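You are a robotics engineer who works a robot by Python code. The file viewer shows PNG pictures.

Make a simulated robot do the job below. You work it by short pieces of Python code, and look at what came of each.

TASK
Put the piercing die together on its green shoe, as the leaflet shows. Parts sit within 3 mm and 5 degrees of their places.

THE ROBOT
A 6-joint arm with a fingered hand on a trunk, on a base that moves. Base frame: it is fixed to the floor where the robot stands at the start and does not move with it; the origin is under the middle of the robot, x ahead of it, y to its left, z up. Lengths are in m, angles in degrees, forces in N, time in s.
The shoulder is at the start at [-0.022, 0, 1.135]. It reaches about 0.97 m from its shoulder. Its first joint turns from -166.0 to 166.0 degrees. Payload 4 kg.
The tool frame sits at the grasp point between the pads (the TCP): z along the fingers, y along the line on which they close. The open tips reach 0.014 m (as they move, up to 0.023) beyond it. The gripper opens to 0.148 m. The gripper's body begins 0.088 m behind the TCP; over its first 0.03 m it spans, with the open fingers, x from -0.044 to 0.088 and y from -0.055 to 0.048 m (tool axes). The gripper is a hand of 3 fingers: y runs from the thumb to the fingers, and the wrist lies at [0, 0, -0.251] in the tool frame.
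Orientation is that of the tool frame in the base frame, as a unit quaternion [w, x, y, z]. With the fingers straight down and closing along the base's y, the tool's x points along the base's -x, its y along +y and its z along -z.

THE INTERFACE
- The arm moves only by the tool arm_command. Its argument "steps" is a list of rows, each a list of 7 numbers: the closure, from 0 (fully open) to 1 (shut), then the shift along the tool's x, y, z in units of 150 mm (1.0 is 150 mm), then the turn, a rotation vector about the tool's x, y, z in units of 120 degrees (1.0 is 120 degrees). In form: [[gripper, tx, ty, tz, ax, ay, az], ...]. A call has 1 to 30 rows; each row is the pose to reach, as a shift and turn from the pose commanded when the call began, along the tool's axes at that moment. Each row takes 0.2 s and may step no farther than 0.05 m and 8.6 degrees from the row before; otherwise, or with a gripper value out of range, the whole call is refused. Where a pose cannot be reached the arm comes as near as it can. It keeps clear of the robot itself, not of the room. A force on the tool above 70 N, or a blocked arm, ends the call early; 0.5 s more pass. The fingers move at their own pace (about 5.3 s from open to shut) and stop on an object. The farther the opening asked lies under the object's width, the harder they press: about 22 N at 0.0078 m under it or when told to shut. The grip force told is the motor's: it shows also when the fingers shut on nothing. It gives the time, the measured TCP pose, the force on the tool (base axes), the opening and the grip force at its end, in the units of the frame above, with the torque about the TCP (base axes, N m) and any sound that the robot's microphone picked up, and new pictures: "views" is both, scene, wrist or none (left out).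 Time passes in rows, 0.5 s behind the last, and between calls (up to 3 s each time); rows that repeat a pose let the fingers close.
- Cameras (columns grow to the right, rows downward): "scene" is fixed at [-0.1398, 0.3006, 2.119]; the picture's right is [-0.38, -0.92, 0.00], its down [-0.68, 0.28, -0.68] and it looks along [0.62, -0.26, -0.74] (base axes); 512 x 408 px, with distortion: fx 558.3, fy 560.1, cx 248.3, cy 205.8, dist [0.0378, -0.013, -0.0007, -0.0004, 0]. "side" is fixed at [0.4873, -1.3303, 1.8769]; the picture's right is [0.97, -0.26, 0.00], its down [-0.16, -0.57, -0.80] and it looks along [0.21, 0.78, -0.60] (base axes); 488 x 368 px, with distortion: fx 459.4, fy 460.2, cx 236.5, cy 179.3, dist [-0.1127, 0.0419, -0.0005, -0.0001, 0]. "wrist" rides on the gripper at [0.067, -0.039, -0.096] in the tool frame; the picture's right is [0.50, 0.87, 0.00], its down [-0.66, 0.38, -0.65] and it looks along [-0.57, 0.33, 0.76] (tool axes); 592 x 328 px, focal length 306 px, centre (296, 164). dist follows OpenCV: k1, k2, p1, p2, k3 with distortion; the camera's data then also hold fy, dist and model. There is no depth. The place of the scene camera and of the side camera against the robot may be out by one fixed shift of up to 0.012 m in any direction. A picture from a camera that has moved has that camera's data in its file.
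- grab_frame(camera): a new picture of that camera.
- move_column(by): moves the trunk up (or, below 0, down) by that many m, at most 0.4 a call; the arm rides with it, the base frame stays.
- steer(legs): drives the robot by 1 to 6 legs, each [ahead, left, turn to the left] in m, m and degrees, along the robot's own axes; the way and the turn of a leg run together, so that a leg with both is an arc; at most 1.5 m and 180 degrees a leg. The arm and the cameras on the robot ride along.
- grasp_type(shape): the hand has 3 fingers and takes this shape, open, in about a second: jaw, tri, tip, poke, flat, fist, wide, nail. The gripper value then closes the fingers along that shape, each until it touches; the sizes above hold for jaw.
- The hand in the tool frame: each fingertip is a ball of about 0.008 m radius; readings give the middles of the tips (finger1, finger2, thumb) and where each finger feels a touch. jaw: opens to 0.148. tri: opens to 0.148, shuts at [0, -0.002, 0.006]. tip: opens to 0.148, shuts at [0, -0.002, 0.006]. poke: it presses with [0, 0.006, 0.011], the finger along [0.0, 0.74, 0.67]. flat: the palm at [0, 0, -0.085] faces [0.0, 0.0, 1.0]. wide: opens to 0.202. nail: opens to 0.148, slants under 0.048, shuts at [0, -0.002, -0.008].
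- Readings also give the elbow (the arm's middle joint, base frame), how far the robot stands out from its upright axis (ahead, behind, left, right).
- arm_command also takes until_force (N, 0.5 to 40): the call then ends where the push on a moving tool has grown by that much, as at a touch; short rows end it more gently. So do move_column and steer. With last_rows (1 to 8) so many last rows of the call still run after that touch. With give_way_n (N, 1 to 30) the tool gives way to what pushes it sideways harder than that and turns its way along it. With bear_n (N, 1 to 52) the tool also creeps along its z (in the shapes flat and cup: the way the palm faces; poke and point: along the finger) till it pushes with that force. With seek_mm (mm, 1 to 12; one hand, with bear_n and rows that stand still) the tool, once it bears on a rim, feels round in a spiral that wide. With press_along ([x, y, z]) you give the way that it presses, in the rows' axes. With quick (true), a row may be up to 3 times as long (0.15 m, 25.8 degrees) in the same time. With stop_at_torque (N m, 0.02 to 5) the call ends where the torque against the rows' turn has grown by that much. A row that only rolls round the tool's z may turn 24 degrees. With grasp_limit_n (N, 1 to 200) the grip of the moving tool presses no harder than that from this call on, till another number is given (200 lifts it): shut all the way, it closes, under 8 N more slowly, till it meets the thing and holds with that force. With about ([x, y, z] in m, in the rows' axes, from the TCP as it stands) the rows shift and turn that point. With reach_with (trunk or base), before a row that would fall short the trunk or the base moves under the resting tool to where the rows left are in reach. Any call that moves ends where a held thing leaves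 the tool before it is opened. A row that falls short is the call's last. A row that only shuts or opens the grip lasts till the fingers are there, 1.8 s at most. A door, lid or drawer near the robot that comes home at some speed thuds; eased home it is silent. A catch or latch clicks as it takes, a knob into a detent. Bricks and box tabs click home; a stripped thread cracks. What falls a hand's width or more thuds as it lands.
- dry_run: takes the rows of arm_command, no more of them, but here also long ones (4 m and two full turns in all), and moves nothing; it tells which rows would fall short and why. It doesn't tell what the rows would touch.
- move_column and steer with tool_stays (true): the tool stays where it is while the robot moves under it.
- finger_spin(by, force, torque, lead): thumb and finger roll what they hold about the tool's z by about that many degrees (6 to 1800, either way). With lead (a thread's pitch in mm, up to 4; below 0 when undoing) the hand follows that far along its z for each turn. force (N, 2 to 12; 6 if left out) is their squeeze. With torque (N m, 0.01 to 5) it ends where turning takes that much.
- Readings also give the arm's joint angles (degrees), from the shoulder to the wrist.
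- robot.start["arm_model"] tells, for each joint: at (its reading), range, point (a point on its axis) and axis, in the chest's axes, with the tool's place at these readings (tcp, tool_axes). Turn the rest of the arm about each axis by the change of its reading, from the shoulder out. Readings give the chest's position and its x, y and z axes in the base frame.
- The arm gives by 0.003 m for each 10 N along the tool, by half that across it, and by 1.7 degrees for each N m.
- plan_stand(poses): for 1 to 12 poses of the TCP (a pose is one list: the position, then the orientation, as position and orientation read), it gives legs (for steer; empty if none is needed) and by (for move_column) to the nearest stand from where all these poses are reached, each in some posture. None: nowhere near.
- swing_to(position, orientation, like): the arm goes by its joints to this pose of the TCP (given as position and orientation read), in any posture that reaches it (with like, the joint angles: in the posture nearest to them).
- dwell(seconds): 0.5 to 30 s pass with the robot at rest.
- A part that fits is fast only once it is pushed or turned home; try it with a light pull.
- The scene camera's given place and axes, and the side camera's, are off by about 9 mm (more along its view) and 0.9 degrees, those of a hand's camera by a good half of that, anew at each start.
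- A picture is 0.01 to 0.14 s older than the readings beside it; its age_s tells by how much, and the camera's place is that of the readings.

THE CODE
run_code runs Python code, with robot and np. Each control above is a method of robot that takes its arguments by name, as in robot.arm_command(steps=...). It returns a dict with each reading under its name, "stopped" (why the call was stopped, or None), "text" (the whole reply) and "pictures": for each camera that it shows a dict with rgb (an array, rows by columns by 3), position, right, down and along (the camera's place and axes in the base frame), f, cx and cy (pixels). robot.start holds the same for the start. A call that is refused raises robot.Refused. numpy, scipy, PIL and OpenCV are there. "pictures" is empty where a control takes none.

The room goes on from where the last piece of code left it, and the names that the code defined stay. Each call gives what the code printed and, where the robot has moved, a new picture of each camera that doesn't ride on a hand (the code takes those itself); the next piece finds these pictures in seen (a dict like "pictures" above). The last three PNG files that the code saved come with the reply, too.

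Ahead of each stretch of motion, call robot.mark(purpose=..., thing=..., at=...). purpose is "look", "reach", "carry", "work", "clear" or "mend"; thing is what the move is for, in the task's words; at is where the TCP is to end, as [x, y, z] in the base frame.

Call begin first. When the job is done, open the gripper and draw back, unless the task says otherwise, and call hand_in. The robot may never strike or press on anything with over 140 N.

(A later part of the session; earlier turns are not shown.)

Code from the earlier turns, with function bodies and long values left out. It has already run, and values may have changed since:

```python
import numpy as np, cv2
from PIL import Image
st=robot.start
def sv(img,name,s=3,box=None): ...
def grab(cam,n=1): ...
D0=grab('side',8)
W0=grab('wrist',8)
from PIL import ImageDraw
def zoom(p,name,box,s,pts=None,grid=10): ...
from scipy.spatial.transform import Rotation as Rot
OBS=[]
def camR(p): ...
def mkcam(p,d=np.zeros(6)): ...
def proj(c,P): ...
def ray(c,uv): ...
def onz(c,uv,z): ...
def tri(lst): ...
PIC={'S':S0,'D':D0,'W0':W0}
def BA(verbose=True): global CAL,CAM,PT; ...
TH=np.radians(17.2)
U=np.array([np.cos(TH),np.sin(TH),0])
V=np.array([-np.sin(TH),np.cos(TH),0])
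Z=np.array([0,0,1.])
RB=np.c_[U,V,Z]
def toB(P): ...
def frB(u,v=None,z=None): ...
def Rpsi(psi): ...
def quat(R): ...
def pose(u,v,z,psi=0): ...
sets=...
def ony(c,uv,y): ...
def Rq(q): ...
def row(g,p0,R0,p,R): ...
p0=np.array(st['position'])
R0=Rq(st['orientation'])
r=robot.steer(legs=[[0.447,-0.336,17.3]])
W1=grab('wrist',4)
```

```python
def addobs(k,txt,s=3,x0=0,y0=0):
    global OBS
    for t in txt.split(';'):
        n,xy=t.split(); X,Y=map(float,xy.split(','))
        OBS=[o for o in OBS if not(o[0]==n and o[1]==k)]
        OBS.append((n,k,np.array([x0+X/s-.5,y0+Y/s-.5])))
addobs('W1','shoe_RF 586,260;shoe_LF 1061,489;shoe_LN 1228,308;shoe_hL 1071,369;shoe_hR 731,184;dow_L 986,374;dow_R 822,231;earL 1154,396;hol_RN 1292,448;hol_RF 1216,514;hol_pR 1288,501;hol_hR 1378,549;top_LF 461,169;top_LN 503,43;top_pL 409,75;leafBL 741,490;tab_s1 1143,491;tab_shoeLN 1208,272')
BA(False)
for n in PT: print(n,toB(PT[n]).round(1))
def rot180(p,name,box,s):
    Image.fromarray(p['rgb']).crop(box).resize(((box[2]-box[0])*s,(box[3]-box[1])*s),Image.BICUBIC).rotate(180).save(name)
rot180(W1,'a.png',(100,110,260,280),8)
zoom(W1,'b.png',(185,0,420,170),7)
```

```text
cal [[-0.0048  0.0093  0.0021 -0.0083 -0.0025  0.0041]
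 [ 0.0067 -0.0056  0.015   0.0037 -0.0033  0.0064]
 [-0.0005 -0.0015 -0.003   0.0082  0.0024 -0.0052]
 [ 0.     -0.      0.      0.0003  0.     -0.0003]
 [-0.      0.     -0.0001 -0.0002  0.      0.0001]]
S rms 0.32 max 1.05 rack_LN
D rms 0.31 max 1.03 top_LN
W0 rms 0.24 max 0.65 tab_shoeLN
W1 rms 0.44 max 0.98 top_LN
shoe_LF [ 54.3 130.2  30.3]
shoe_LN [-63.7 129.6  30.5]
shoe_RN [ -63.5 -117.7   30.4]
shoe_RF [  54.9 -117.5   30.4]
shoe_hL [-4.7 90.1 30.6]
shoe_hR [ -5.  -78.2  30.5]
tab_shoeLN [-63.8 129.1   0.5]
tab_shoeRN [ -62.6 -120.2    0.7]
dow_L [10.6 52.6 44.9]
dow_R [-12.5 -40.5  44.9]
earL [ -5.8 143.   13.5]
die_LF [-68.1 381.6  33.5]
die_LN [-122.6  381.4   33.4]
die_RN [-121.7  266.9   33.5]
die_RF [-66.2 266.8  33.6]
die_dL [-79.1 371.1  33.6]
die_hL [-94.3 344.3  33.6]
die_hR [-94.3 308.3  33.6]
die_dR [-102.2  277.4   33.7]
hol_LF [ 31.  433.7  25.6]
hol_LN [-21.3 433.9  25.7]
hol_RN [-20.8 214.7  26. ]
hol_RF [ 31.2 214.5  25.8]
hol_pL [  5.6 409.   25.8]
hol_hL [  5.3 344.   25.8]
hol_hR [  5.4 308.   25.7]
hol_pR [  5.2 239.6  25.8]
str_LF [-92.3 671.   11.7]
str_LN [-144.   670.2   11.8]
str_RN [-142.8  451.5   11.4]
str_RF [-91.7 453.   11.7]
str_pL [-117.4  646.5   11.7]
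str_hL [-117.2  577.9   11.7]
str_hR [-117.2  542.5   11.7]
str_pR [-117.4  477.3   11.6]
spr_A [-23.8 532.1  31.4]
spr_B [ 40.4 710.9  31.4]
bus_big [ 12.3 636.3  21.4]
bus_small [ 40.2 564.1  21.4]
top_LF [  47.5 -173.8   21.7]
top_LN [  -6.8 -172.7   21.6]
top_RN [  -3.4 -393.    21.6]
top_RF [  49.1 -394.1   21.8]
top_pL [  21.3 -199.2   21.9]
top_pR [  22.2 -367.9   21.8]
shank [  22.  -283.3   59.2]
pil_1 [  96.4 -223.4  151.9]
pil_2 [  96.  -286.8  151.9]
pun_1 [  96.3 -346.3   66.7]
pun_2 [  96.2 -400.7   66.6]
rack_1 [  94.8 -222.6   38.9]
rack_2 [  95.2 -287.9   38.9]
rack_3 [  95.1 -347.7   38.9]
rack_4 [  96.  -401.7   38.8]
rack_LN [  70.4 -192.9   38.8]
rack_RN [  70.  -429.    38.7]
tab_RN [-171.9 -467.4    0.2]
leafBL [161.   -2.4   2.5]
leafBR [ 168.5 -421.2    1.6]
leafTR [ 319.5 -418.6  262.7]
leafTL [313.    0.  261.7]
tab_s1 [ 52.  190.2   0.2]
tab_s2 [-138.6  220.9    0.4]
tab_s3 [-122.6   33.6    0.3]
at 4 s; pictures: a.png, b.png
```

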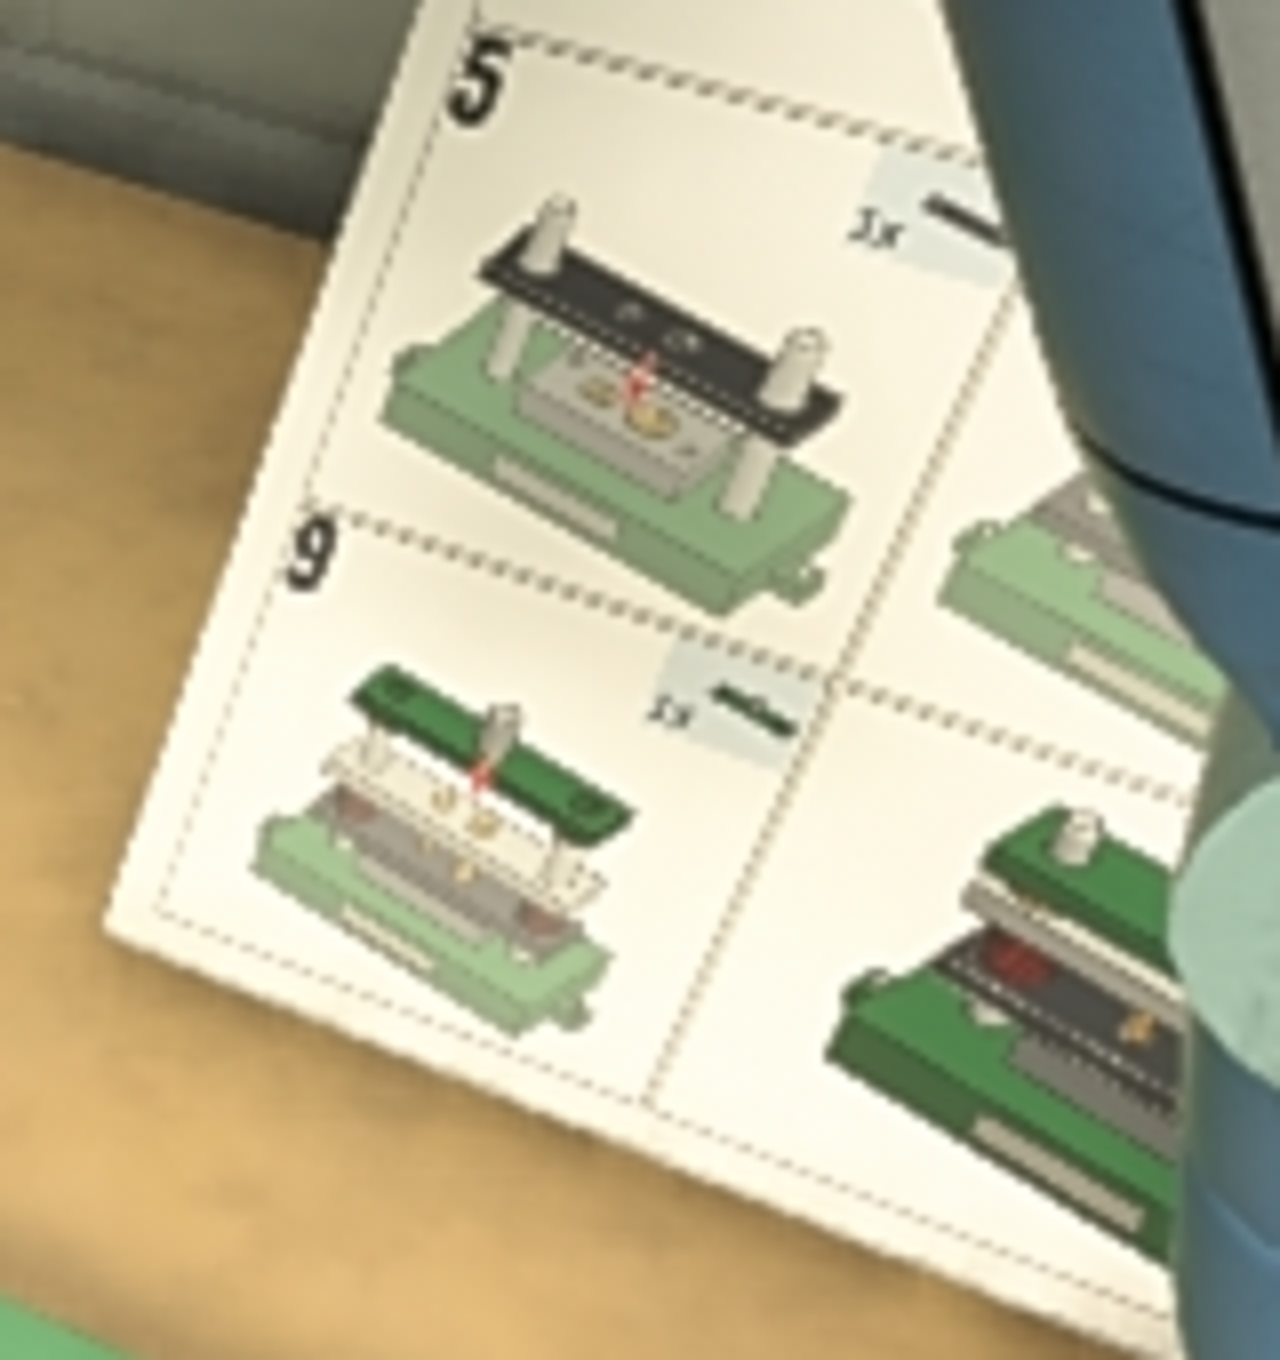

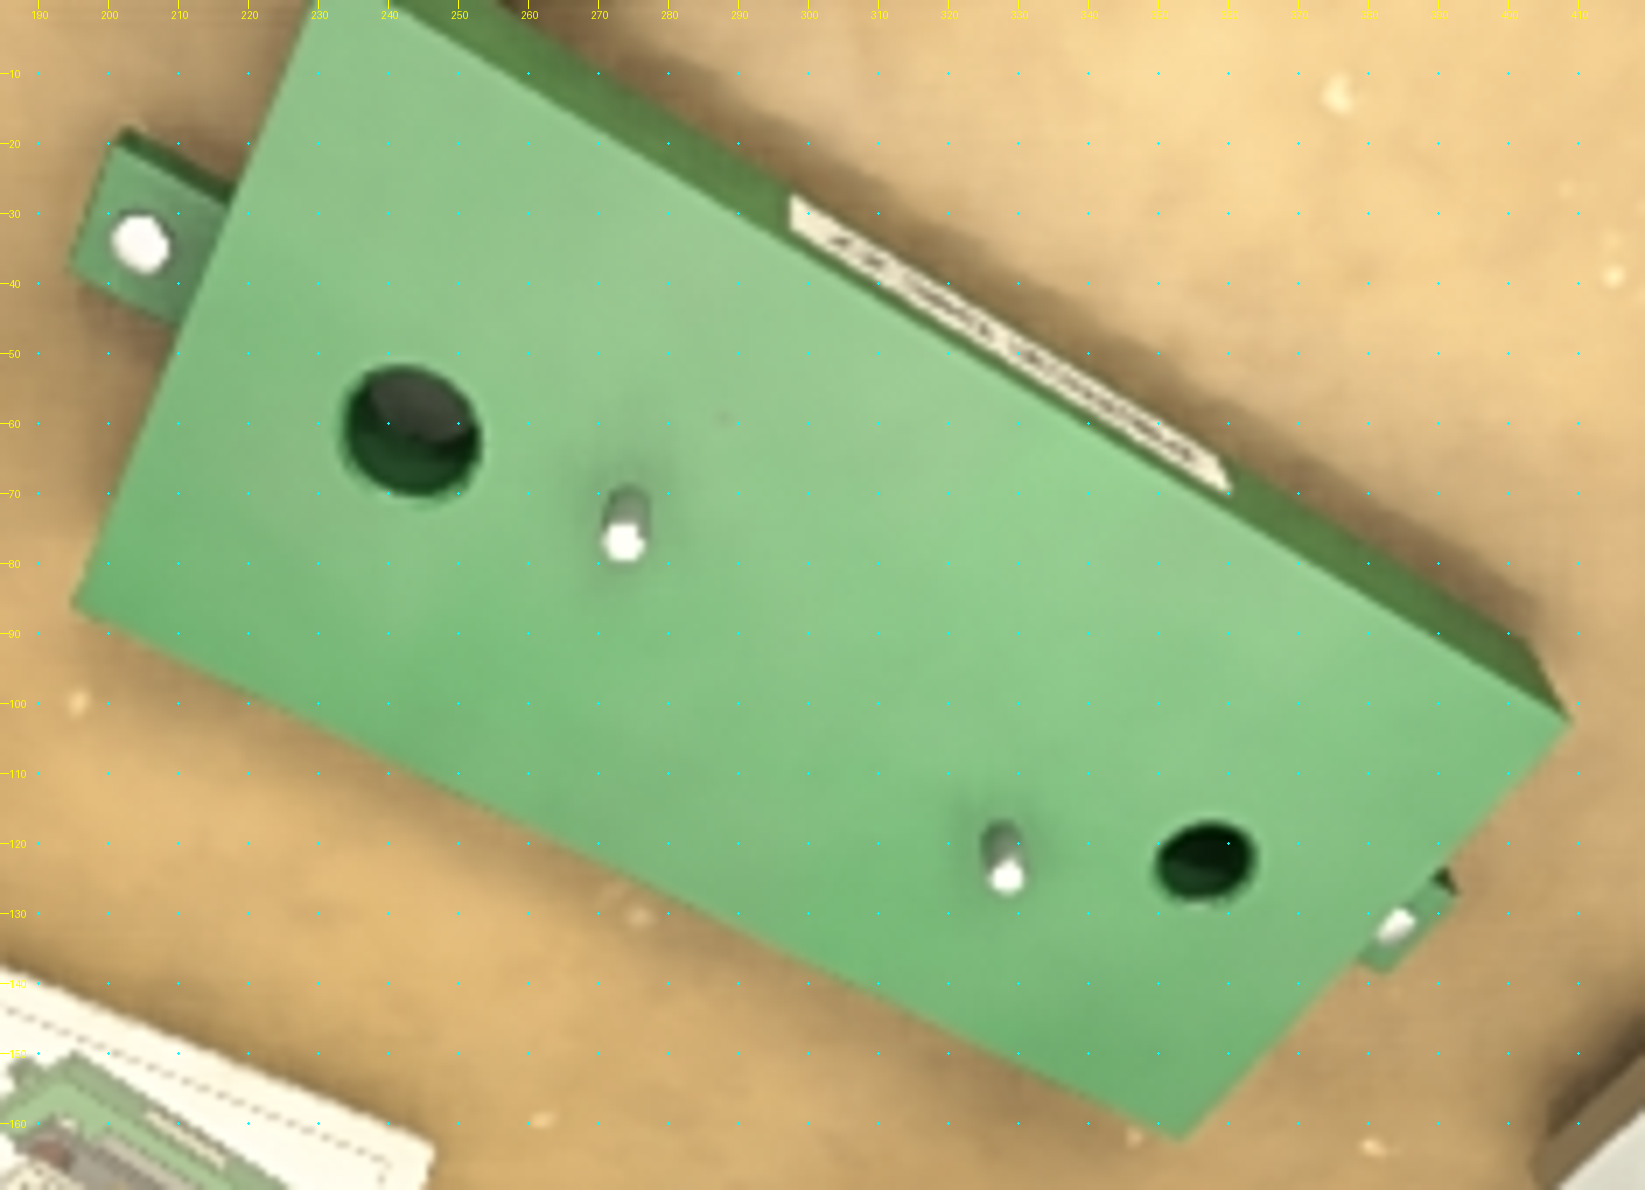

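```python
def Rof(c): return Rot.from_rotvec(np.radians(c[4])*U+np.radians(c[5])*V).as_matrix()@Rpsi(c[3])
def cof(p,R):
    zt=-R[:,2]; ax=np.cross(Z,zt); Rt=Rot.from_rotvec(ax).as_matrix(); y=(Rt.T@R)[:,1]
    return np.r_[toB(p),np.degrees(np.arctan2(y@V,y@U)),np.degrees(ax@U),np.degrees(ax@V)]
a_=np.radians(40.85); e_=np.array([np.cos(np.radians(30)),-.5,0])
RTC=np.c_[[.5,np.cos(np.radians(30)),0],-e_*np.cos(a_)-Z*np.sin(a_),-e_*np.sin(a_)+Z*np.cos(a_)]; TTC=0.0775*e_+np.array([0,0,-.096])
def tool_from_cam(p):
    R=camR(p)@RTC.T; return cof(np.array(p['position'])-R@TTC,R)
CUR=np.array([-89.5,-55.8,289.,90.05,0,0]); G=0.; LOG=[]; EPOCH=0
def full(w,prev):
    w=list(w); return np.array(w+list(prev[len(w):]),float)
def plan(wps,g=None,v=45.,w=8.,acc=12.,blend=40.,gspan=(0,1)):
    P=[CUR.copy()]
    for q in wps: P.append(full(q,P[-1]))
    pts=[P[0]]
    for i in range(1,len(P)-1):
        a,b,c=P[i-1],P[i],P[i+1]; la=np.linalg.norm((a-b)[:3])+1e-6; lc=np.linalg.norm((c-b)[:3])+1e-6
        A=b+(a-b)*min(blend/la,.5); C=b+(c-b)*min(blend/lc,.5)
        for t in np.linspace(0,1,15): pts.append((1-t)**2*A+2*t*(1-t)*b+t*t*C)
    pts.append(P[-1]); pts=np.array(pts); d=np.diff(pts,axis=0)
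    s=np.r_[0,np.cumsum(np.maximum(np.linalg.norm(d[:,:3],axis=1),np.linalg.norm(d[:,3:],axis=1)*v/w)+1e-9)]
    L=s[-1]; n=1
    while True:
        k=np.arange(n); prof=np.minimum(v,acc*np.minimum(k+.7,n-k-.3))
        if prof.sum()>=L: break
        n+=1
    ss=np.cumsum(prof)/prof.sum()*L
    Q=np.array([np.interp(ss,s,pts[:,j]) for j in range(6)]).T
    gs=np.full(n,G) if g is None else G+(g-G)*np.clip(((np.arange(n)+1)/n-gspan[0])/(gspan[1]-gspan[0]),0,1)
    return Q,gs
def rows_of(Q,gs):
    p0,R0=frB(CUR[:3]),Rof(CUR); return [row(np.clip(g,0,1),p0,R0,frB(q[:3]),Rof(q)) for q,g in zip(Q,gs)]
def meas(r):
    m=cof(np.array(r['position']),Rq(r['orientation'])); m[3]+=360*np.round((CUR[3]-m[3])/360); return m
STD={'stopped','text','time_s','position','orientation','wrist_force','ft_torque','finger_gap','grasp_force','shape','fingertips','joint angles','elbow','trunk travel left (down, up)','robot x, y, heading','stands out','chest position','chest axes','pictures'}
def report(r):
    print('t',r['time_s'],'stop:',r['stopped'],'| cmd',CUR.round(2),'meas',meas(r).round(2))
    print('  F(uvz)',(np.array(r['wrist_force'])@RB).round(1),'T',(np.array(r['ft_torque'])@RB).round(2),'gap',r['finger_gap'],'grip',r['grasp_force'],'tips',(np.array(r['fingertips'])*1000).round(1).tolist())
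    print('  q',r['joint angles'],{k:v for k,v in r.items() if k not in STD})
def send(Q,gs,**kw):
    global CUR,G,LAST,EPOCH
    for i in range(0,len(Q),30):
        r=robot.arm_command(steps=rows_of(Q[i:i+30],gs[i:i+30]),**kw)
        CUR=np.array(Q[i:i+30][-1],float); G=float(gs[i:i+30][-1]); LAST=r
        LOG.append((CUR.copy(),meas(r),r['stopped'],EPOCH,r['text']))
        if r['stopped']: print('!! STOPPED: CUR needs a resync'); break
    report(r); return r
def go(wps,g=None,v=45.,w=8.,acc=12.,blend=40.,gspan=(0,1),check=True,**kw):
    Q,gs=plan(wps,g,v,w,acc,blend,gspan)
    if check:
        k=int(np.ceil(len(Q)/30)); t=robot.dry_run(steps=rows_of(Q[::-k][::-1],gs[::-k][::-1]))['text']
        if 'every row is in reach' not in t: raise RuntimeError(t)
    print('rows',len(Q)); return send(Q,gs,**kw)
CMD={'W1':(CUR.copy(),0)}
def snap(name='a.png',s=3):
    k='W%d'%sum(x[0]=='W' for x in PIC); PIC[k]=grab('wrist',4); CMD[k]=(CUR.copy(),EPOCH)
    print(k,'tool from cam',tool_from_cam(PIC[k]).round(2))
    if name: zoom(PIC[k],name,(0,0,592,328),s,grid=20)
    return k
def mark(p,t,c): robot.mark(purpose=p,thing=t,at=[float(a) for a in frB(np.array(c[:3],float))])
print(tool_from_cam(W1))
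mark('reach','die block',(-82,324,40))
go([(-82.5,324,170,0),(-82.5,324,125,0)],g=0.25)
snap()
```

```text
[-89.7137 -55.0834 288.0949  90.0112  -0.06     0.0551]
rows 16
t 7.5 stop: None | cmd [-82.5 324.  125.    0.    0.    0. ] meas [-82.01 323.83 126.7   -0.11  -0.02  -0.16]
  F(uvz) [ 0.8 -0.5  0.2] T [ 0.02 -0.03  0.01] gap 0.1115 grip 0.1 tips [[55.0, 30.7, 5.5], [-54.4, 31.1, 5.6], [0.2, -64.0, 6.4]]
  q [-32.4, 10.8, 0.0, 128.3, -6.9, 35.0, 38.0] {"joints allow a turn about the tool's z of": [130.0, -210.0]}
W2 tool from cam [-82.92 324.72 124.26  -0.03  -0.03  -0.19]
at 8 s; pictures: scene, side, a.png
```

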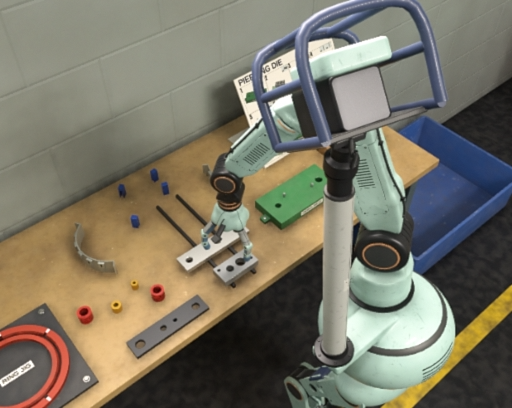

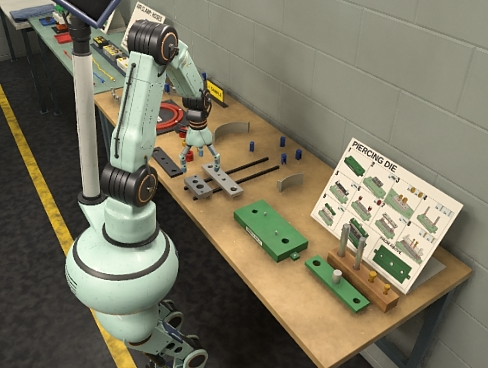

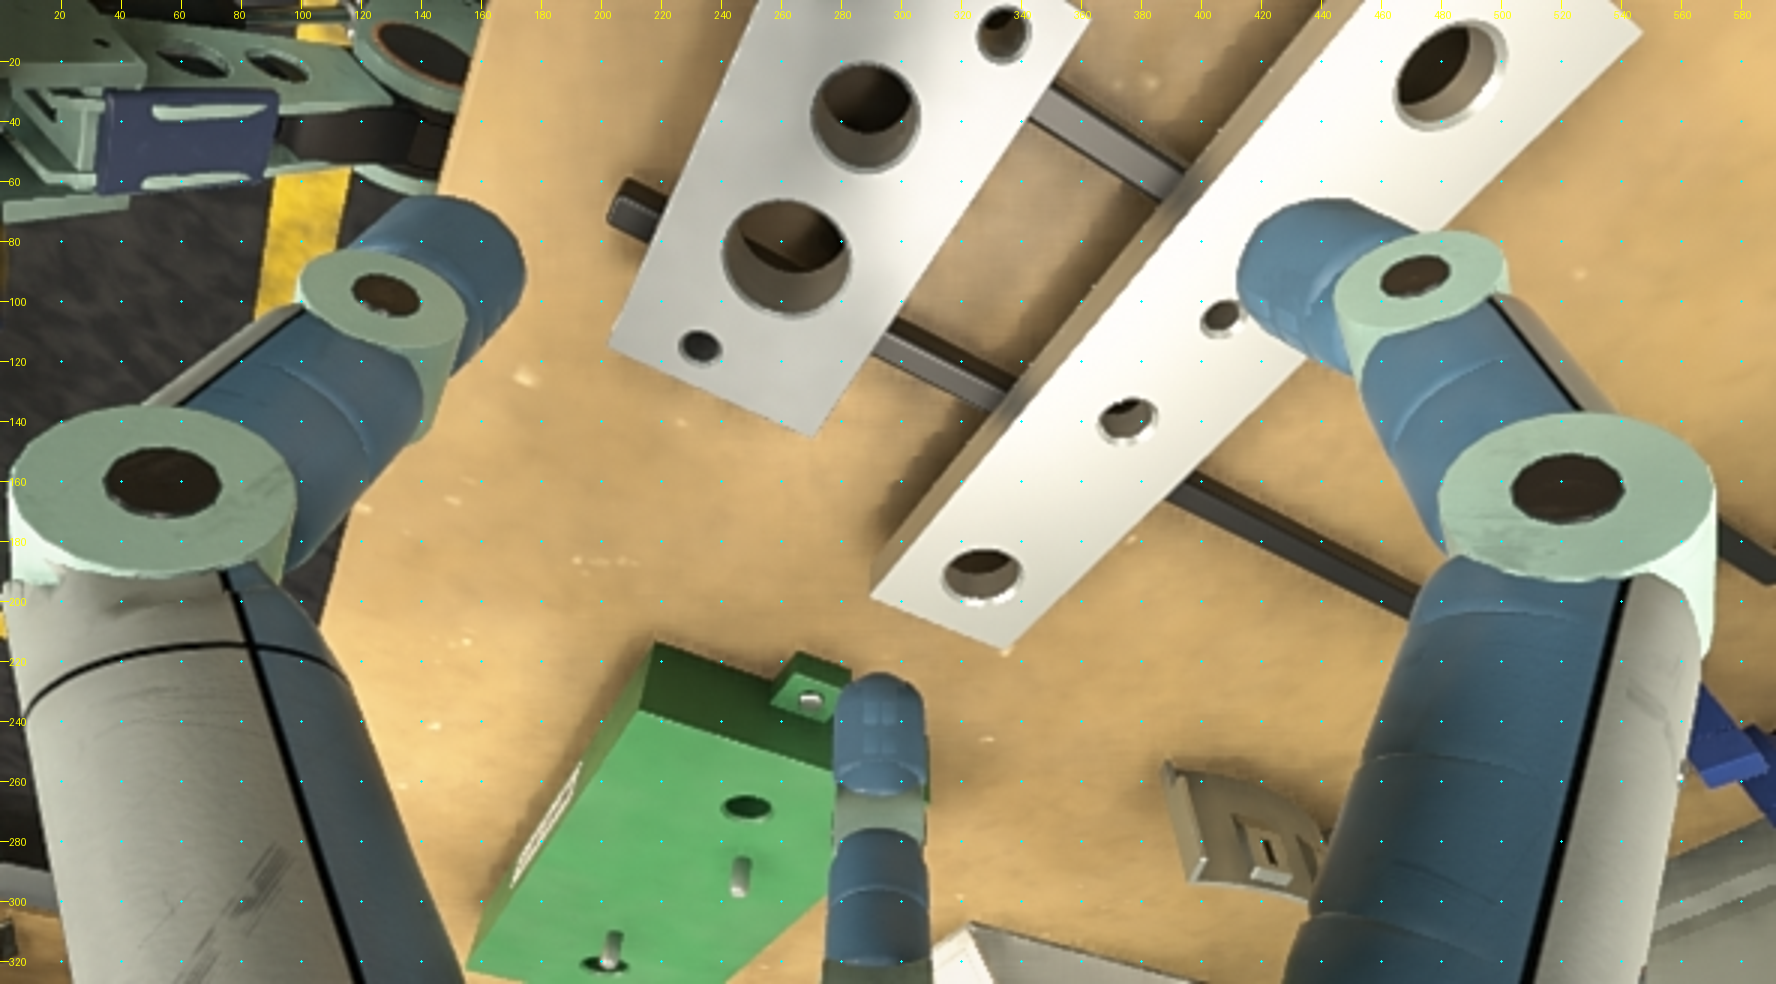

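```python
from scipy import ndimage as ndi
import scipy.sparse as sp, scipy.sparse.linalg as spl
X={}; FAC={}; P6=['u','v','z','psi','tu','tv']
def n6(k): return [k+'.'+a for a in P6]
def g6(k): return np.array([X[n] for n in n6(k)])
def par(n,val,sig,keep=False):
    if not(keep and n in X): X[n]=float(val)
    FAC['pri:'+n]=([n],lambda n=n,val=val,sig=sig:np.array([(X[n]-val)/sig]),False)
def par6(k,vals,sigs):
    for n,a,s in zip(n6(k),vals,sigs): par(n,a,s)
def rv(v): return cv2.Rodrigues(np.radians(np.array(v,float)))[0]
def Rb(c): return rv([c[4],c[5],0])@rv([0,0,c[3]])
MT=RB.T@Rpsi(0)
FIX={k:mkcam(PIC[k]) for k in 'SD'}
def camnames(k): return n6('cal'+k[0]) if k[0]!='W' else n6('calW')+n6(k)
def wcam(c):
    d=g6('calW'); R=Rb(c)@MT
    return dict(R=R@RTC@rv(d[3:]),t=c[:3]+R@(TTC*1000+RTC@d[:3]),fx=305.9,fy=305.9,cx=295.5,cy=163.5,dist=np.zeros(5))
def cam(k):
    if k[0]=='W': return wcam(g6(k))
    d=g6('cal'+k[0]); c=dict(FIX[k[0]]); R=RB.T@c['R']; c['t']=toB(c['t'])+R@d[:3]; c['R']=R@rv(d[3:]); return c
for k,i,s in [('S',0,(10,.6)),('D',6,(10,.6)),('W',12,(3.5,.4))]:
    par6('cal'+k,np.zeros(6),[s[0]]*3+[s[1]]*3)
    for n,a in zip(n6('cal'+k),np.r_[CAL[i:i+3]*1000,np.degrees(CAL[i+3:i+6])]): X[n]=a
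def addview(k,m=None,free=False):
    c,e=CMD[k]; t=tool_from_cam(PIC[k]); t[3]+=360*np.round((c[3]-t[3])/360)
    if m is not None: t=(t+m)/2
    s=1 if m is None else .72
    par6(k,t,np.array([.9]*3+[.09]*3)*s)
    if e is not None and not free:
        E='ep%d'%e
        if E+'.u' not in X: par6(E,np.zeros(6),[1.5]*3+[.1]*3)
        FAC['cmd:'+k]=(n6(k)+n6(E),lambda k=k,c=c,E=E:(g6(k)-c-g6(E))/np.array([.4,.4,.5,.1,.15,.15]),True)
INST={}
def inst(i,kind,pose,sig,held=False): INST[i]=(kind,held); par6(i,pose,sig)
def toW(i,k,P):
    c=g6(i); P=np.atleast_2d(P)@Rb(c).T+c[:3]
    if INST[i][1]: h=g6(k); P=P@Rb(h).T+h[:3]
    return P
def toL(i,k,P):
    P=np.atleast_2d(P)
    if INST[i][1]: h=g6(k); P=(P-h[:3])@Rb(h)
    c=g6(i); return (P-c[:3])@Rb(c)
for n,a,s in [('shoe.L',248,3),('shoe.W',118,3),('shoe.T',30,1),('die.L',114.5,3),('die.W',55,3),('die.T',22,3),('hol.L',219,3),('hol.W',52,3),('hol.T',15,3),('str.L',219,3),('str.W',52,3),('str.T',10,3),('top.L',219,3),('top.W',52,3),('top.T',12,3),('top.H',37.5,3),
  ('g.p',84.3,2),('g.hL',20,2),('g.hR',-16,2),('g.dLu',15.3,2),('g.dRu',-7.7,2),('g.dv',46.7,2),('g.dH',14.5,2)]: par(n,a,s)
def dimnames(kind): return [n for n in X if n.startswith(kind+'.') or (n.startswith('g.') and kind in PL)]
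PL=('shoe','die','hol','str','top')
def feat(kind,f):
    if f=='c': return np.zeros(3)
    if f[:2] in('LF','LN','RF','RN'):
        return np.array([X[kind+'.W']/2*(1 if f[1]=='F' else -1),X[kind+'.L']/2*(1 if f[0]=='L' else -1),-X[kind+'.T'] if f[2:]=='b' else 0])
    dz=X['g.dH'] if kind=='shoe' else 0
    return np.array({'pL':(0,X['g.p'],0),'pR':(0,-X['g.p'],0),'hL':(0,X['g.hL'],0),'hR':(0,X['g.hR'],0),'dL':(X['g.dLu'],X['g.dv'],dz),'dR':(X['g.dRu'],-X['g.dv'],dz),'sh':(0,0,X['top.H'])}[f],float)
def pobs(k,i,f,uv,sig=.6):
    kind=INST[i][0]
    FAC['pt:%s:%s:%s'%(k,i,f)]=(camnames(k)+n6(i)+dimnames(kind),lambda:(proj(cam(k),toW(i,k,feat(kind,f)))[0]-uv)/sig,True)
def click(k,i,txt,s=3,x0=0,y0=0,sig=.7):
    for t in txt.split(';'):
        f,xy=t.split(); a,b=map(float,xy.split(',')); pobs(k,i,f,np.array([x0+a/s-.5,y0+b/s-.5]),sig)
SG=[20,20,10,3,.03,.03]
inst('Shoe','shoe',[-5,6,30.5,0,0,0],SG); inst('Die0','die',[-94.5,324,33.5,0,0,0],SG); inst('Hol0','hol',[5,324,26,0,0,0],SG)
inst('Str0','str',[-117,562,11.5,180,0,0],SG); inst('Top0','top',[22,-283,22,180,0,0],SG)
CY={'spr_A':('SprA0','spr'),'spr_B':('SprB0','spr'),'bus_big':('BusR0','busR'),'bus_small':('BusL0','busL'),'pil_1':('PilR0','pilR'),'pil_2':('PilL0','pilL'),'pun_1':('PunR0','punR'),'pun_2':('PunL0','punL')}
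for n,(i,kind) in CY.items(): inst(i,kind,list(toB(PT[n]))+[0,0,0],[20,20,10,.01,.03,.03])
for n,k,uv in OBS:
    a,_,b=n.partition('_'); sw=lambda f:f.translate(str.maketrans('LRFN','RLNF'))
    if n in CY: pobs(k,CY[n][0],'c',uv,.5)
    elif a=='shoe': pobs(k,'Shoe',b.replace('h','p'),uv,.5)
    elif a=='dow': pobs(k,'Shoe','d'+b,uv,.5)
    elif a=='die': pobs(k,'Die0',b,uv,.5)
    elif a=='hol': pobs(k,'Hol0',b,uv,.5)
    elif a=='str': pobs(k,'Str0',sw(b),uv,.5)
    elif a=='top': pobs(k,'Top0',sw(b),uv,.5)
    elif n=='shank': pobs(k,'Top0','sh',uv,.5)
    elif n.startswith('tab_shoe'): pobs(k,'Shoe',n[-2:]+'b',uv,.6)
    elif n.startswith('leaf') or n.startswith('tab_'):
        if n not in INST: inst(n,'pt',list(toB(PT[n]))+[0,0,0],[30,30,30,.01,.01,.01])
        pobs(k,n,'c',uv,.5)
CMD['W0']=(tool_from_cam(W0),None); addview('W0',cof(np.array(st['position']),Rq(st['orientation'])))
addview('W1',np.array([-89.3,-56.5,289.2,90.05,0,0])); addview('W2',meas(LAST))
click('W2','Die0','RN 608,345;RF 814,438;LF 1091,22;dL 1004,34;hL 866,117;hR 787,258;dR 700,347')
click('W2','Hol0','RN 870,596;RF 1004,649;LF 1643,33;pL 1451,74;hR 1128,421;pR 982,576')
click('W2','Shoe','LN 637,710;LNb 655,641;RN 466,967;pL 747,808;dL 740,891;dR 611,964')
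def solve(free=None,it=4,only=None):
    global COV
    F={k:v for k,v in FAC.items() if (free is None or any(n in free for n in v[0])) and (only is None or only(k))}
    names=list(X) if free is None else list(free); ix={n:i for i,n in enumerate(names)}
    for _ in range(it):
        H=np.eye(len(names))*1e-9; b=np.zeros(len(names))
        for key,(ns,f,rob) in F.items():
            ns=[n for n in dict.fromkeys(ns) if n in ix]; r=f()
            if not len(r): continue
            J=np.empty((len(r),len(ns)))
            for j,n in enumerate(ns):
                x=X[n]; X[n]=x+1e-3; J[:,j]=(f()-r)*1e3; X[n]=x
            w=1/(1+(r/1.5)**2) if rob is True else (1/(1+(r/rob)**2) if rob else np.ones(len(r)))
            ii=[ix[n] for n in ns]; H[np.ix_(ii,ii)]+=J.T@(J*w[:,None]); b[ii]+=J.T@(w*r)
        d=np.linalg.solve(H,-b)
        for n,a in zip(names,d): X[n]+=a
    COV=dict(zip(names,np.sqrt(np.abs(np.diag(np.linalg.inv(H))))))
def show(*ks):
    for k in ks:
        ns=[n for n in X if n.startswith(k+'.')]
        print(k,' '.join('%s=%.2f(%.2f)'%(n[len(k)+1:],X[n],COV.get(n,0)) for n in ns))
solve(); show('calW','calS','calD','Shoe','Die0','Hol0','W1','W2','g','die','shoe')
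# edges
MASK={}
def fmask(k,polys=()):
    im=PIC[k]['rgb'].astype(int); m=np.zeros(im.shape[:2],np.uint8)
    if k[0]=='W':
        R_,G_,B_=im[...,0],im[...,1],im[...,2]
        blue=(B_>R_*1.25+4)&(B_>G_*.98)
        mint=(G_>R_*1.04+3)&(G_<R_*1.27)&(B_>R_*.95)&(G_>90)&(G_>B_*1.07)
        blue=ndi.binary_opening(blue,iterations=2); mint=ndi.binary_opening(mint,iterations=2)&ndi.binary_dilation(blue,iterations=45)
        m=ndi.binary_fill_holes(ndi.binary_dilation(blue|mint,iterations=4)).astype(np.uint8)
    for p in polys: cv2.fillPoly(m,[np.array(p,np.int32)//3],1)
    MASK[k]=m>0
def seg(kind,a,b,n=40,t0=.04,t1=.96):
    t=np.linspace(t0,t1,n)[:,None]
    return lambda C,e=0: feat(kind,a)*(1-t-e*.01)+feat(kind,b)*(t+e*.01)
def val(a): return a() if callable(a) else (X[a] if isinstance(a,str) else a)
def arc(r,z,a0,a1,n=30,ctr=None):
    def f(C,e=0):
        c=np.zeros(3) if ctr is None else ctr(); t=np.arctan2(C[1]-c[1],C[0]-c[0])+np.radians(np.linspace(a0,a1,n))+e*.02
        return np.c_[c[0]+val(r)*np.cos(t),c[1]+val(r)*np.sin(t),np.full(n,val(z))]
    return f
def sil(r,z0,z1,side,n=25,ctr=None):
    def f(C,e=0):
        c=np.zeros(3) if ctr is None else ctr(); R=val(r); t=np.arctan2(C[1]-c[1],C[0]-c[0])+side*np.arccos(min(1,R/np.hypot(C[0]-c[0],C[1]-c[1])))
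        return np.c_[np.full(n,c[0]+R*np.cos(t)),np.full(n,c[1]+R*np.sin(t)),np.linspace(val(z0),val(z1),n)+e*.3]
    return f
EDG={}; EPT={}
def curve(k,i,fn,e=0):
    c=cam(k); return proj(c,toW(i,k,fn(toL(i,k,c['t'])[0],e)))
def plate_edges(k,i,bottom=True,skip=()):
    kind=INST[i][0]; C=toL(i,k,cam(k)['t'])[0]; L=[]
    for nm,a,b,vis in [('L','LF','LN',C[1]>X[kind+'.L']/2+25),('N','LN','RN',C[0]<-X[kind+'.W']/2-25),('R','RN','RF',C[1]<-X[kind+'.L']/2-25),('F','RF','LF',C[0]>X[kind+'.W']/2+25)]:
        n=20 if nm in 'LR' else 50
        if nm not in skip: L.append(seg(kind,a,b,n))
        if vis and bottom and nm+'b' not in skip: L.append(seg(kind,a+'b',b+'b',n))
    return L
def findedges(k,i,rad=2.5,thr=5,sig=.9):
    fns=EDG[(k,i)]; fn=lambda C,e=0:np.vstack([f(C,e) for f in fns])
    if k not in MASK: fmask(k)
    p=curve(k,i,fn); t=curve(k,i,fn,1)-p; t/=np.linalg.norm(t,axis=1)[:,None]+1e-12; nr=np.c_[-t[:,1],t[:,0]]
    im=PIC[k]['rgb'].astype(float); h,w=im.shape[:2]; s=np.arange(-rad-1,rad+1.01,.25)
    pr=0
    for o in(-1,0,1):
        q=p[:,None]+nr[:,None]*s[None,:,None]+t[:,None]*o*.7
        pr=pr+np.stack([ndi.map_coordinates(im[...,c],[q[...,1],q[...,0]],order=1,mode='nearest') for c in range(3)],-1)/3
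    gm=np.linalg.norm(ndi.gaussian_filter1d(pr,2,axis=1,order=1,mode='nearest'),axis=2)*4
    j=gm[:,4:-4].argmax(1)+4; a=np.arange(len(p)); g0,g1,g2=gm[a,j-1],gm[a,j],gm[a,j+1]
    off=s[j]+.25*np.clip((g0-g2)/(2*(g0-2*g1+g2)-1e-9),-1,1); q=p+nr*off[:,None]
    c=cam(k); dep=(toW(i,k,fn(toL(i,k,c['t'])[0]))-c['t'])@c['R'][:,2]
    ok=(g1>thr)&(g1>=g0)&(g1>=g2)&(q[:,0]>2)&(q[:,1]>2)&(q[:,0]<w-3)&(q[:,1]<h-3)&(dep>10)
    m=MASK[k]|MASK.get((k,i),False)
    ok&=~m[np.clip(q[:,1].round().astype(int),0,h-1),np.clip(q[:,0].round().astype(int),0,w-1)]
    EPT[(k,i)]=(fn,q[ok])
    sg=sig*(1 if k[0]=='W' else 1.3)
    FAC['ed:%s:%s'%(k,i)]=(camnames(k)+n6(i)+dimnames(INST[i][0]),lambda:((curve(k,i,fn)-q)*nr).sum(1)[ok]/sg,.5/sg)
def erms(keys=None):
    for (k,i) in (keys or EDG):
        f=FAC['ed:%s:%s'%(k,i)]; r=f[1]()*.5/f[2]; print(k,i,len(r),'med %.2f'%(np.median(np.abs(r)) if len(r) else 0),end=' | ')
    print()
def overlay(k,name,box=None,s=3,extra=None):
    h,w=PIC[k]['rgb'].shape[:2]; box=box or (0,0,w,h)
    im=Image.fromarray(PIC[k]['rgb']).crop(box); im=im.resize((im.width*s,im.height*s),Image.BICUBIC); d=ImageDraw.Draw(im)
    def dots(P,col,r):
        for x,y in P:
            a=(x-box[0]+.5)*s; b=(y-box[1]+.5)*s
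            if 0<a<im.width and 0<b<im.height: d.ellipse([a-r,b-r,a+r,b+r],fill=col)
    for (kk,i),(fn,q) in EPT.items():
        if kk==k: dots(q,(0,255,255),2); dots(curve(k,i,fn),(255,0,255),1)
    if extra is not None: dots(extra,(255,0,0),1.5)
    im.save(name)
for k in ['S','D','W0','W1','W2']:
    for i in ['Shoe','Die0','Hol0','Str0','Top0']:
        if any(f.startswith('pt:%s:%s'%(k,i)) for f in FAC): EDG[(k,i)]=plate_edges(k,i,bottom=(i=='Shoe' or k[0]=='W'))
for rad in(2,1.2):
    for key in EDG: findedges(*key,rad=rad)
    solve(it=3)
erms(); show('calW','calS','calD','Shoe','Die0','Hol0','Str0','Top0','W1','W2','ep0','g','die','shoe','hol','str','top')
overlay('W2','a.png'); overlay('W1','b.png')
```

```text
calW u=0.30(1.08) v=-5.53(1.60) z=-6.56(1.72) psi=0.35(0.11) tu=0.05(0.13) tv=-0.32(0.12)
calS u=0.60(5.62) v=10.79(6.12) z=-1.94(4.12) psi=-0.45(0.21) tu=-0.20(0.20) tv=0.28(0.16)
calD u=2.87(5.10) v=-3.28(5.54) z=7.57(4.10) psi=0.22(0.19) tu=-0.11(0.18) tv=0.34(0.18)
Shoe u=-7.80(0.73) v=3.64(0.72) z=30.45(2.15) psi=0.15(0.17) tu=0.00(0.03) tv=0.00(0.03)
Die0 u=-97.63(0.87) v=322.21(0.76) z=33.40(2.14) psi=0.13(0.26) tu=-0.00(0.03) tv=-0.00(0.03)
Hol0 u=2.04(0.79) v=322.34(0.74) z=25.67(2.15) psi=-0.11(0.19) tu=-0.00(0.03) tv=0.00(0.03)
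W1 u=-89.52(0.49) v=-55.78(0.49) z=288.83(0.50) psi=90.04(0.05) tu=-0.04(0.06) tv=0.03(0.06)
W2 u=-82.47(0.49) v=324.23(0.49) z=125.48(0.48) psi=-0.06(0.05) tu=-0.04(0.06) tv=-0.17(0.06)
g p=84.63(0.28) hL=19.95(0.36) hR=-15.89(0.33) dLu=15.24(0.38) dRu=-7.96(0.39) dv=46.70(0.26) dH=14.07(0.58)
die L=114.36(0.66) W=55.43(0.57) T=22.00(3.00)
shoe L=247.95(0.78) W=118.63(0.64) T=29.99(0.61)
S Shoe 189 med 0.09 | S Die0 138 med 0.10 | S Hol0 140 med 0.07 | S Str0 140 med 0.06 | S Top0 129 med 0.10 | D Shoe 195 med 0.11 | D Die0 136 med 0.11 | D Hol0 139 med 0.09 | D Str0 109 med 0.08 | D Top0 135 med 0.10 | W0 Shoe 104 med 0.16 | W0 Die0 133 med 0.20 | W0 Hol0 127 med 0.13 | W0 Str0 208 med 0.09 | W1 Shoe 183 med 0.14 | W1 Hol0 111 med 0.07 | W1 Top0 74 med 0.13 | W2 Shoe 122 med 0.14 | W2 Die0 109 med 0.10 | W2 Hol0 152 med 0.06 | 
calW u=0.00(0.88) v=-5.84(1.50) z=-7.04(1.68) psi=0.39(0.07) tu=0.08(0.10) tv=-0.35(0.10)
calS u=-2.09(4.45) v=11.55(5.27) z=-1.77(3.64) psi=-0.43(0.18) tu=-0.10(0.15) tv=0.22(0.13)
calD u=3.32(4.29) v=-2.65(4.89) z=6.51(3.59) psi=0.24(0.17) tu=-0.13(0.15) tv=0.34(0.15)
Shoe u=-7.99(0.64) v=3.47(0.61) z=30.56(2.11) psi=0.07(0.13) tu=0.01(0.03) tv=-0.00(0.03)
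Die0 u=-98.07(0.70) v=322.37(0.67) z=33.36(2.10) psi=-0.00(0.16) tu=-0.00(0.03) tv=-0.00(0.03)
Hol0 u=1.85(0.68) v=322.47(0.64) z=25.40(2.11) psi=-0.04(0.14) tu=-0.00(0.03) tv=-0.00(0.03)
Str0 u=-120.94(1.07) v=560.79(1.00) z=11.47(2.19) psi=180.05(0.19) tu=-0.00(0.03) tv=-0.00(0.03)
Top0 u=18.98(1.14) v=-287.43(0.97) z=22.21(2.24) psi=180.33(0.20) tu=0.00(0.03) tv=-0.00(0.03)
W1 u=-89.56(0.48) v=-55.76(0.49) z=288.78(0.48) psi=90.03(0.05) tu=-0.03(0.05) tv=0.04(0.06)
W2 u=-82.49(0.49) v=324.25(0.49) z=125.52(0.46) psi=-0.05(0.05) tu=-0.06(0.05) tv=-0.17(0.06)
ep0 u=-0.03(0.50) v=0.14(0.50) z=0.13(0.54) psi=-0.02(0.06) tu=-0.02(0.08) tv=-0.02(0.08)
g p=84.78(0.26) hL=20.11(0.36) hR=-15.82(0.32) dLu=15.06(0.33) dRu=-7.97(0.35) dv=46.86(0.25) dH=13.59(0.51)
die L=114.81(0.41) W=55.73(0.19) T=21.34(0.40)
shoe L=248.69(0.54) W=119.24(0.30) T=30.64(0.30)
hol L=219.60(0.51) W=52.26(0.20) T=13.90(0.25)
str L=219.20(0.68) W=51.67(0.42) T=10.72(0.41)
top L=219.71(0.73) W=52.60(0.40) T=13.07(1.04) H=36.75(1.36)
at 8 s; pictures: a.png, b.png
```

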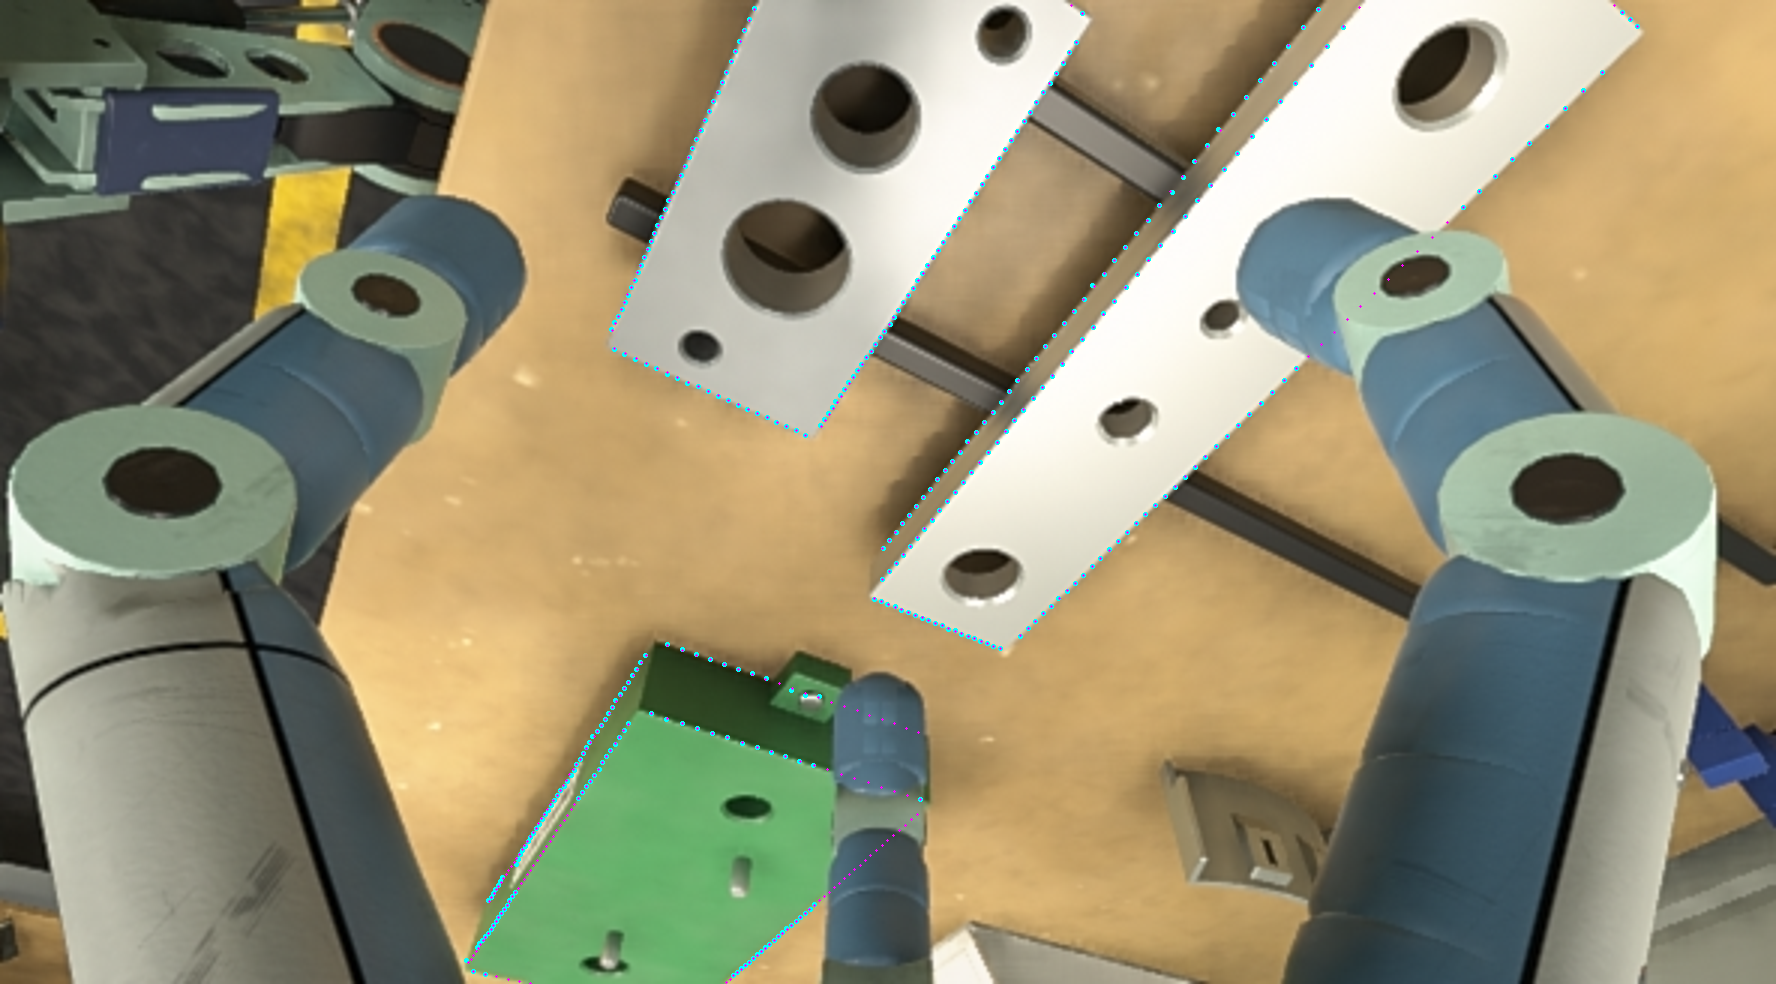

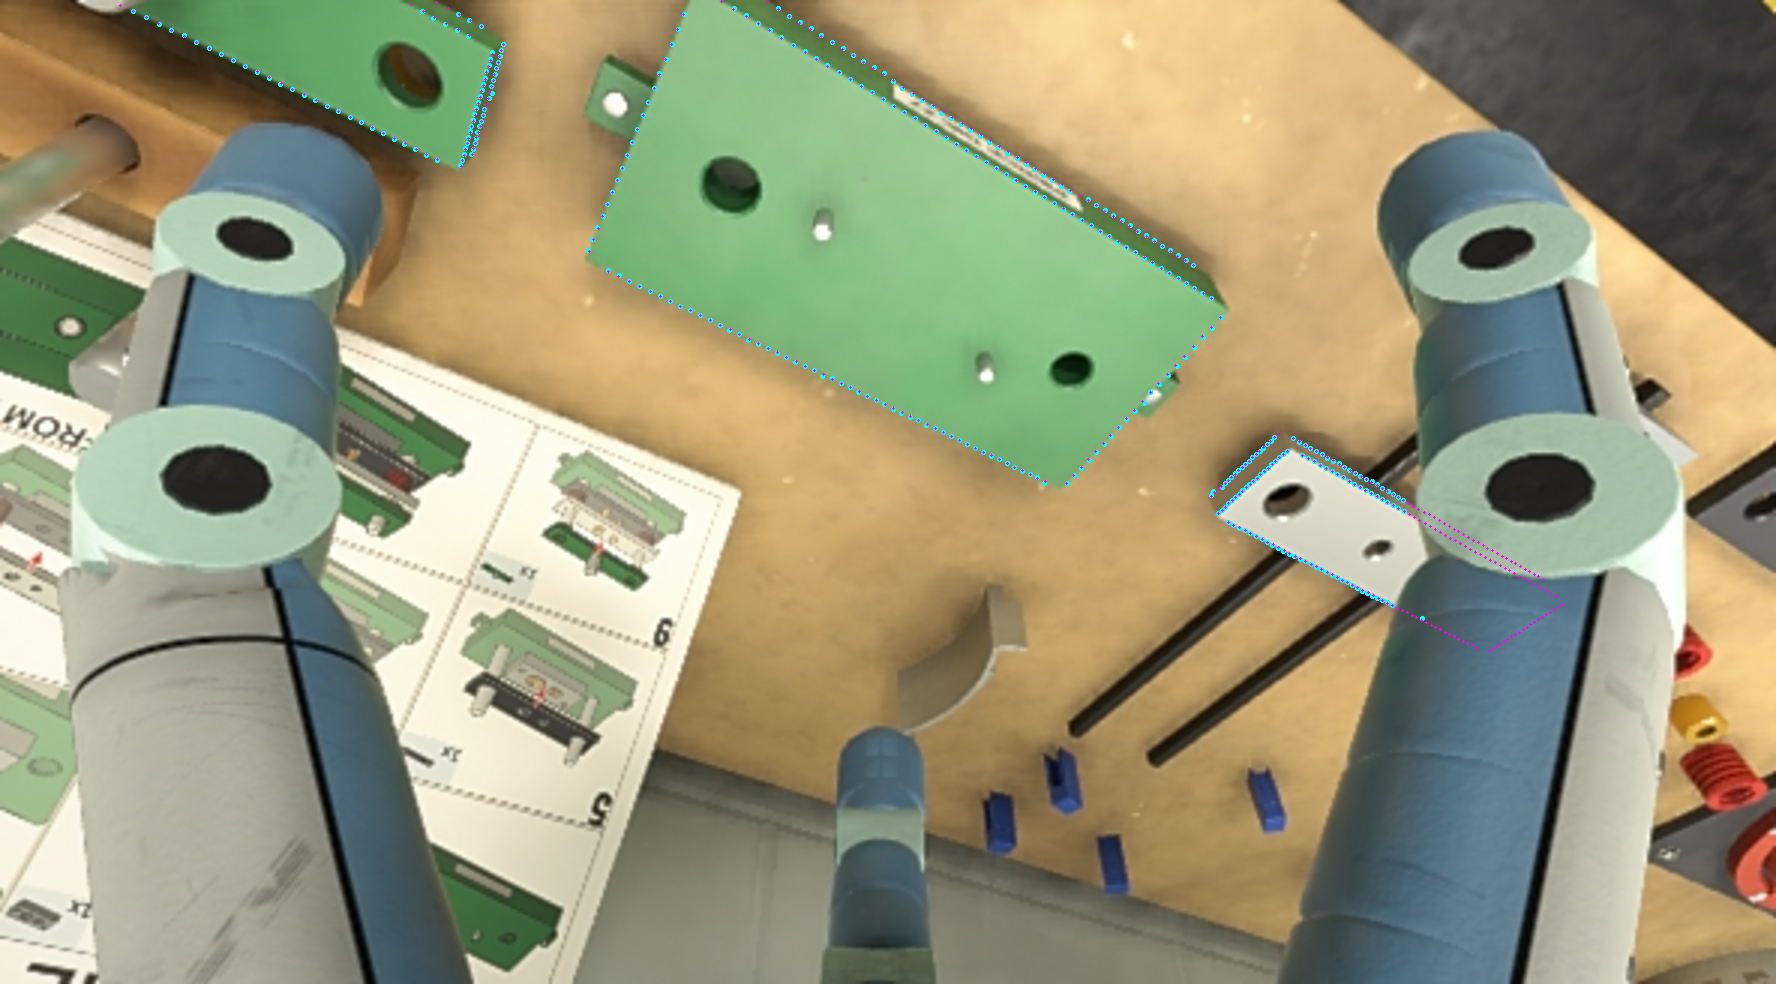

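```python
def ballpts(k,tips,r=8,n=60):
    c=cam(k); h=g6(k); out=[]
    for t in tips:
        P=h[:3]+Rb(h)@MT@np.array(t); d=P-c['t']; L=np.linalg.norm(d); d/=L; a=np.cross(d,Z); a/=np.linalg.norm(a); b=np.cross(d,a); th=np.linspace(0,2*np.pi,n)
        rr=r/np.sqrt(1-(r/L)**2); out.append(proj(c,np.vstack([P,P+rr*(np.outer(np.cos(th),a)+np.outer(np.sin(th),b))])))
    return np.vstack(out)
def tips_r(r,z=6): return [(r*.866,r*.5,z),(-r*.866,r*.5,z),(0,-r,z)]
e1=ballpts('W2',tips_r(63.6)); e0=ballpts('W1',tips_r(82))
sav=g6('calW')
for n in n6('calW')[:3]: X[n]=0
e1n=ballpts('W2',tips_r(63.6),n=20); e0n=ballpts('W1',tips_r(82),n=20)
for n,a in zip(n6('calW'),sav): X[n]=a
overlay('W2','a.png',extra=np.vstack([e1,e1n])); overlay('W1','b.png',extra=np.vstack([e0,e0n]))
```

```text
at 8 s; pictures: a.png, b.png
```

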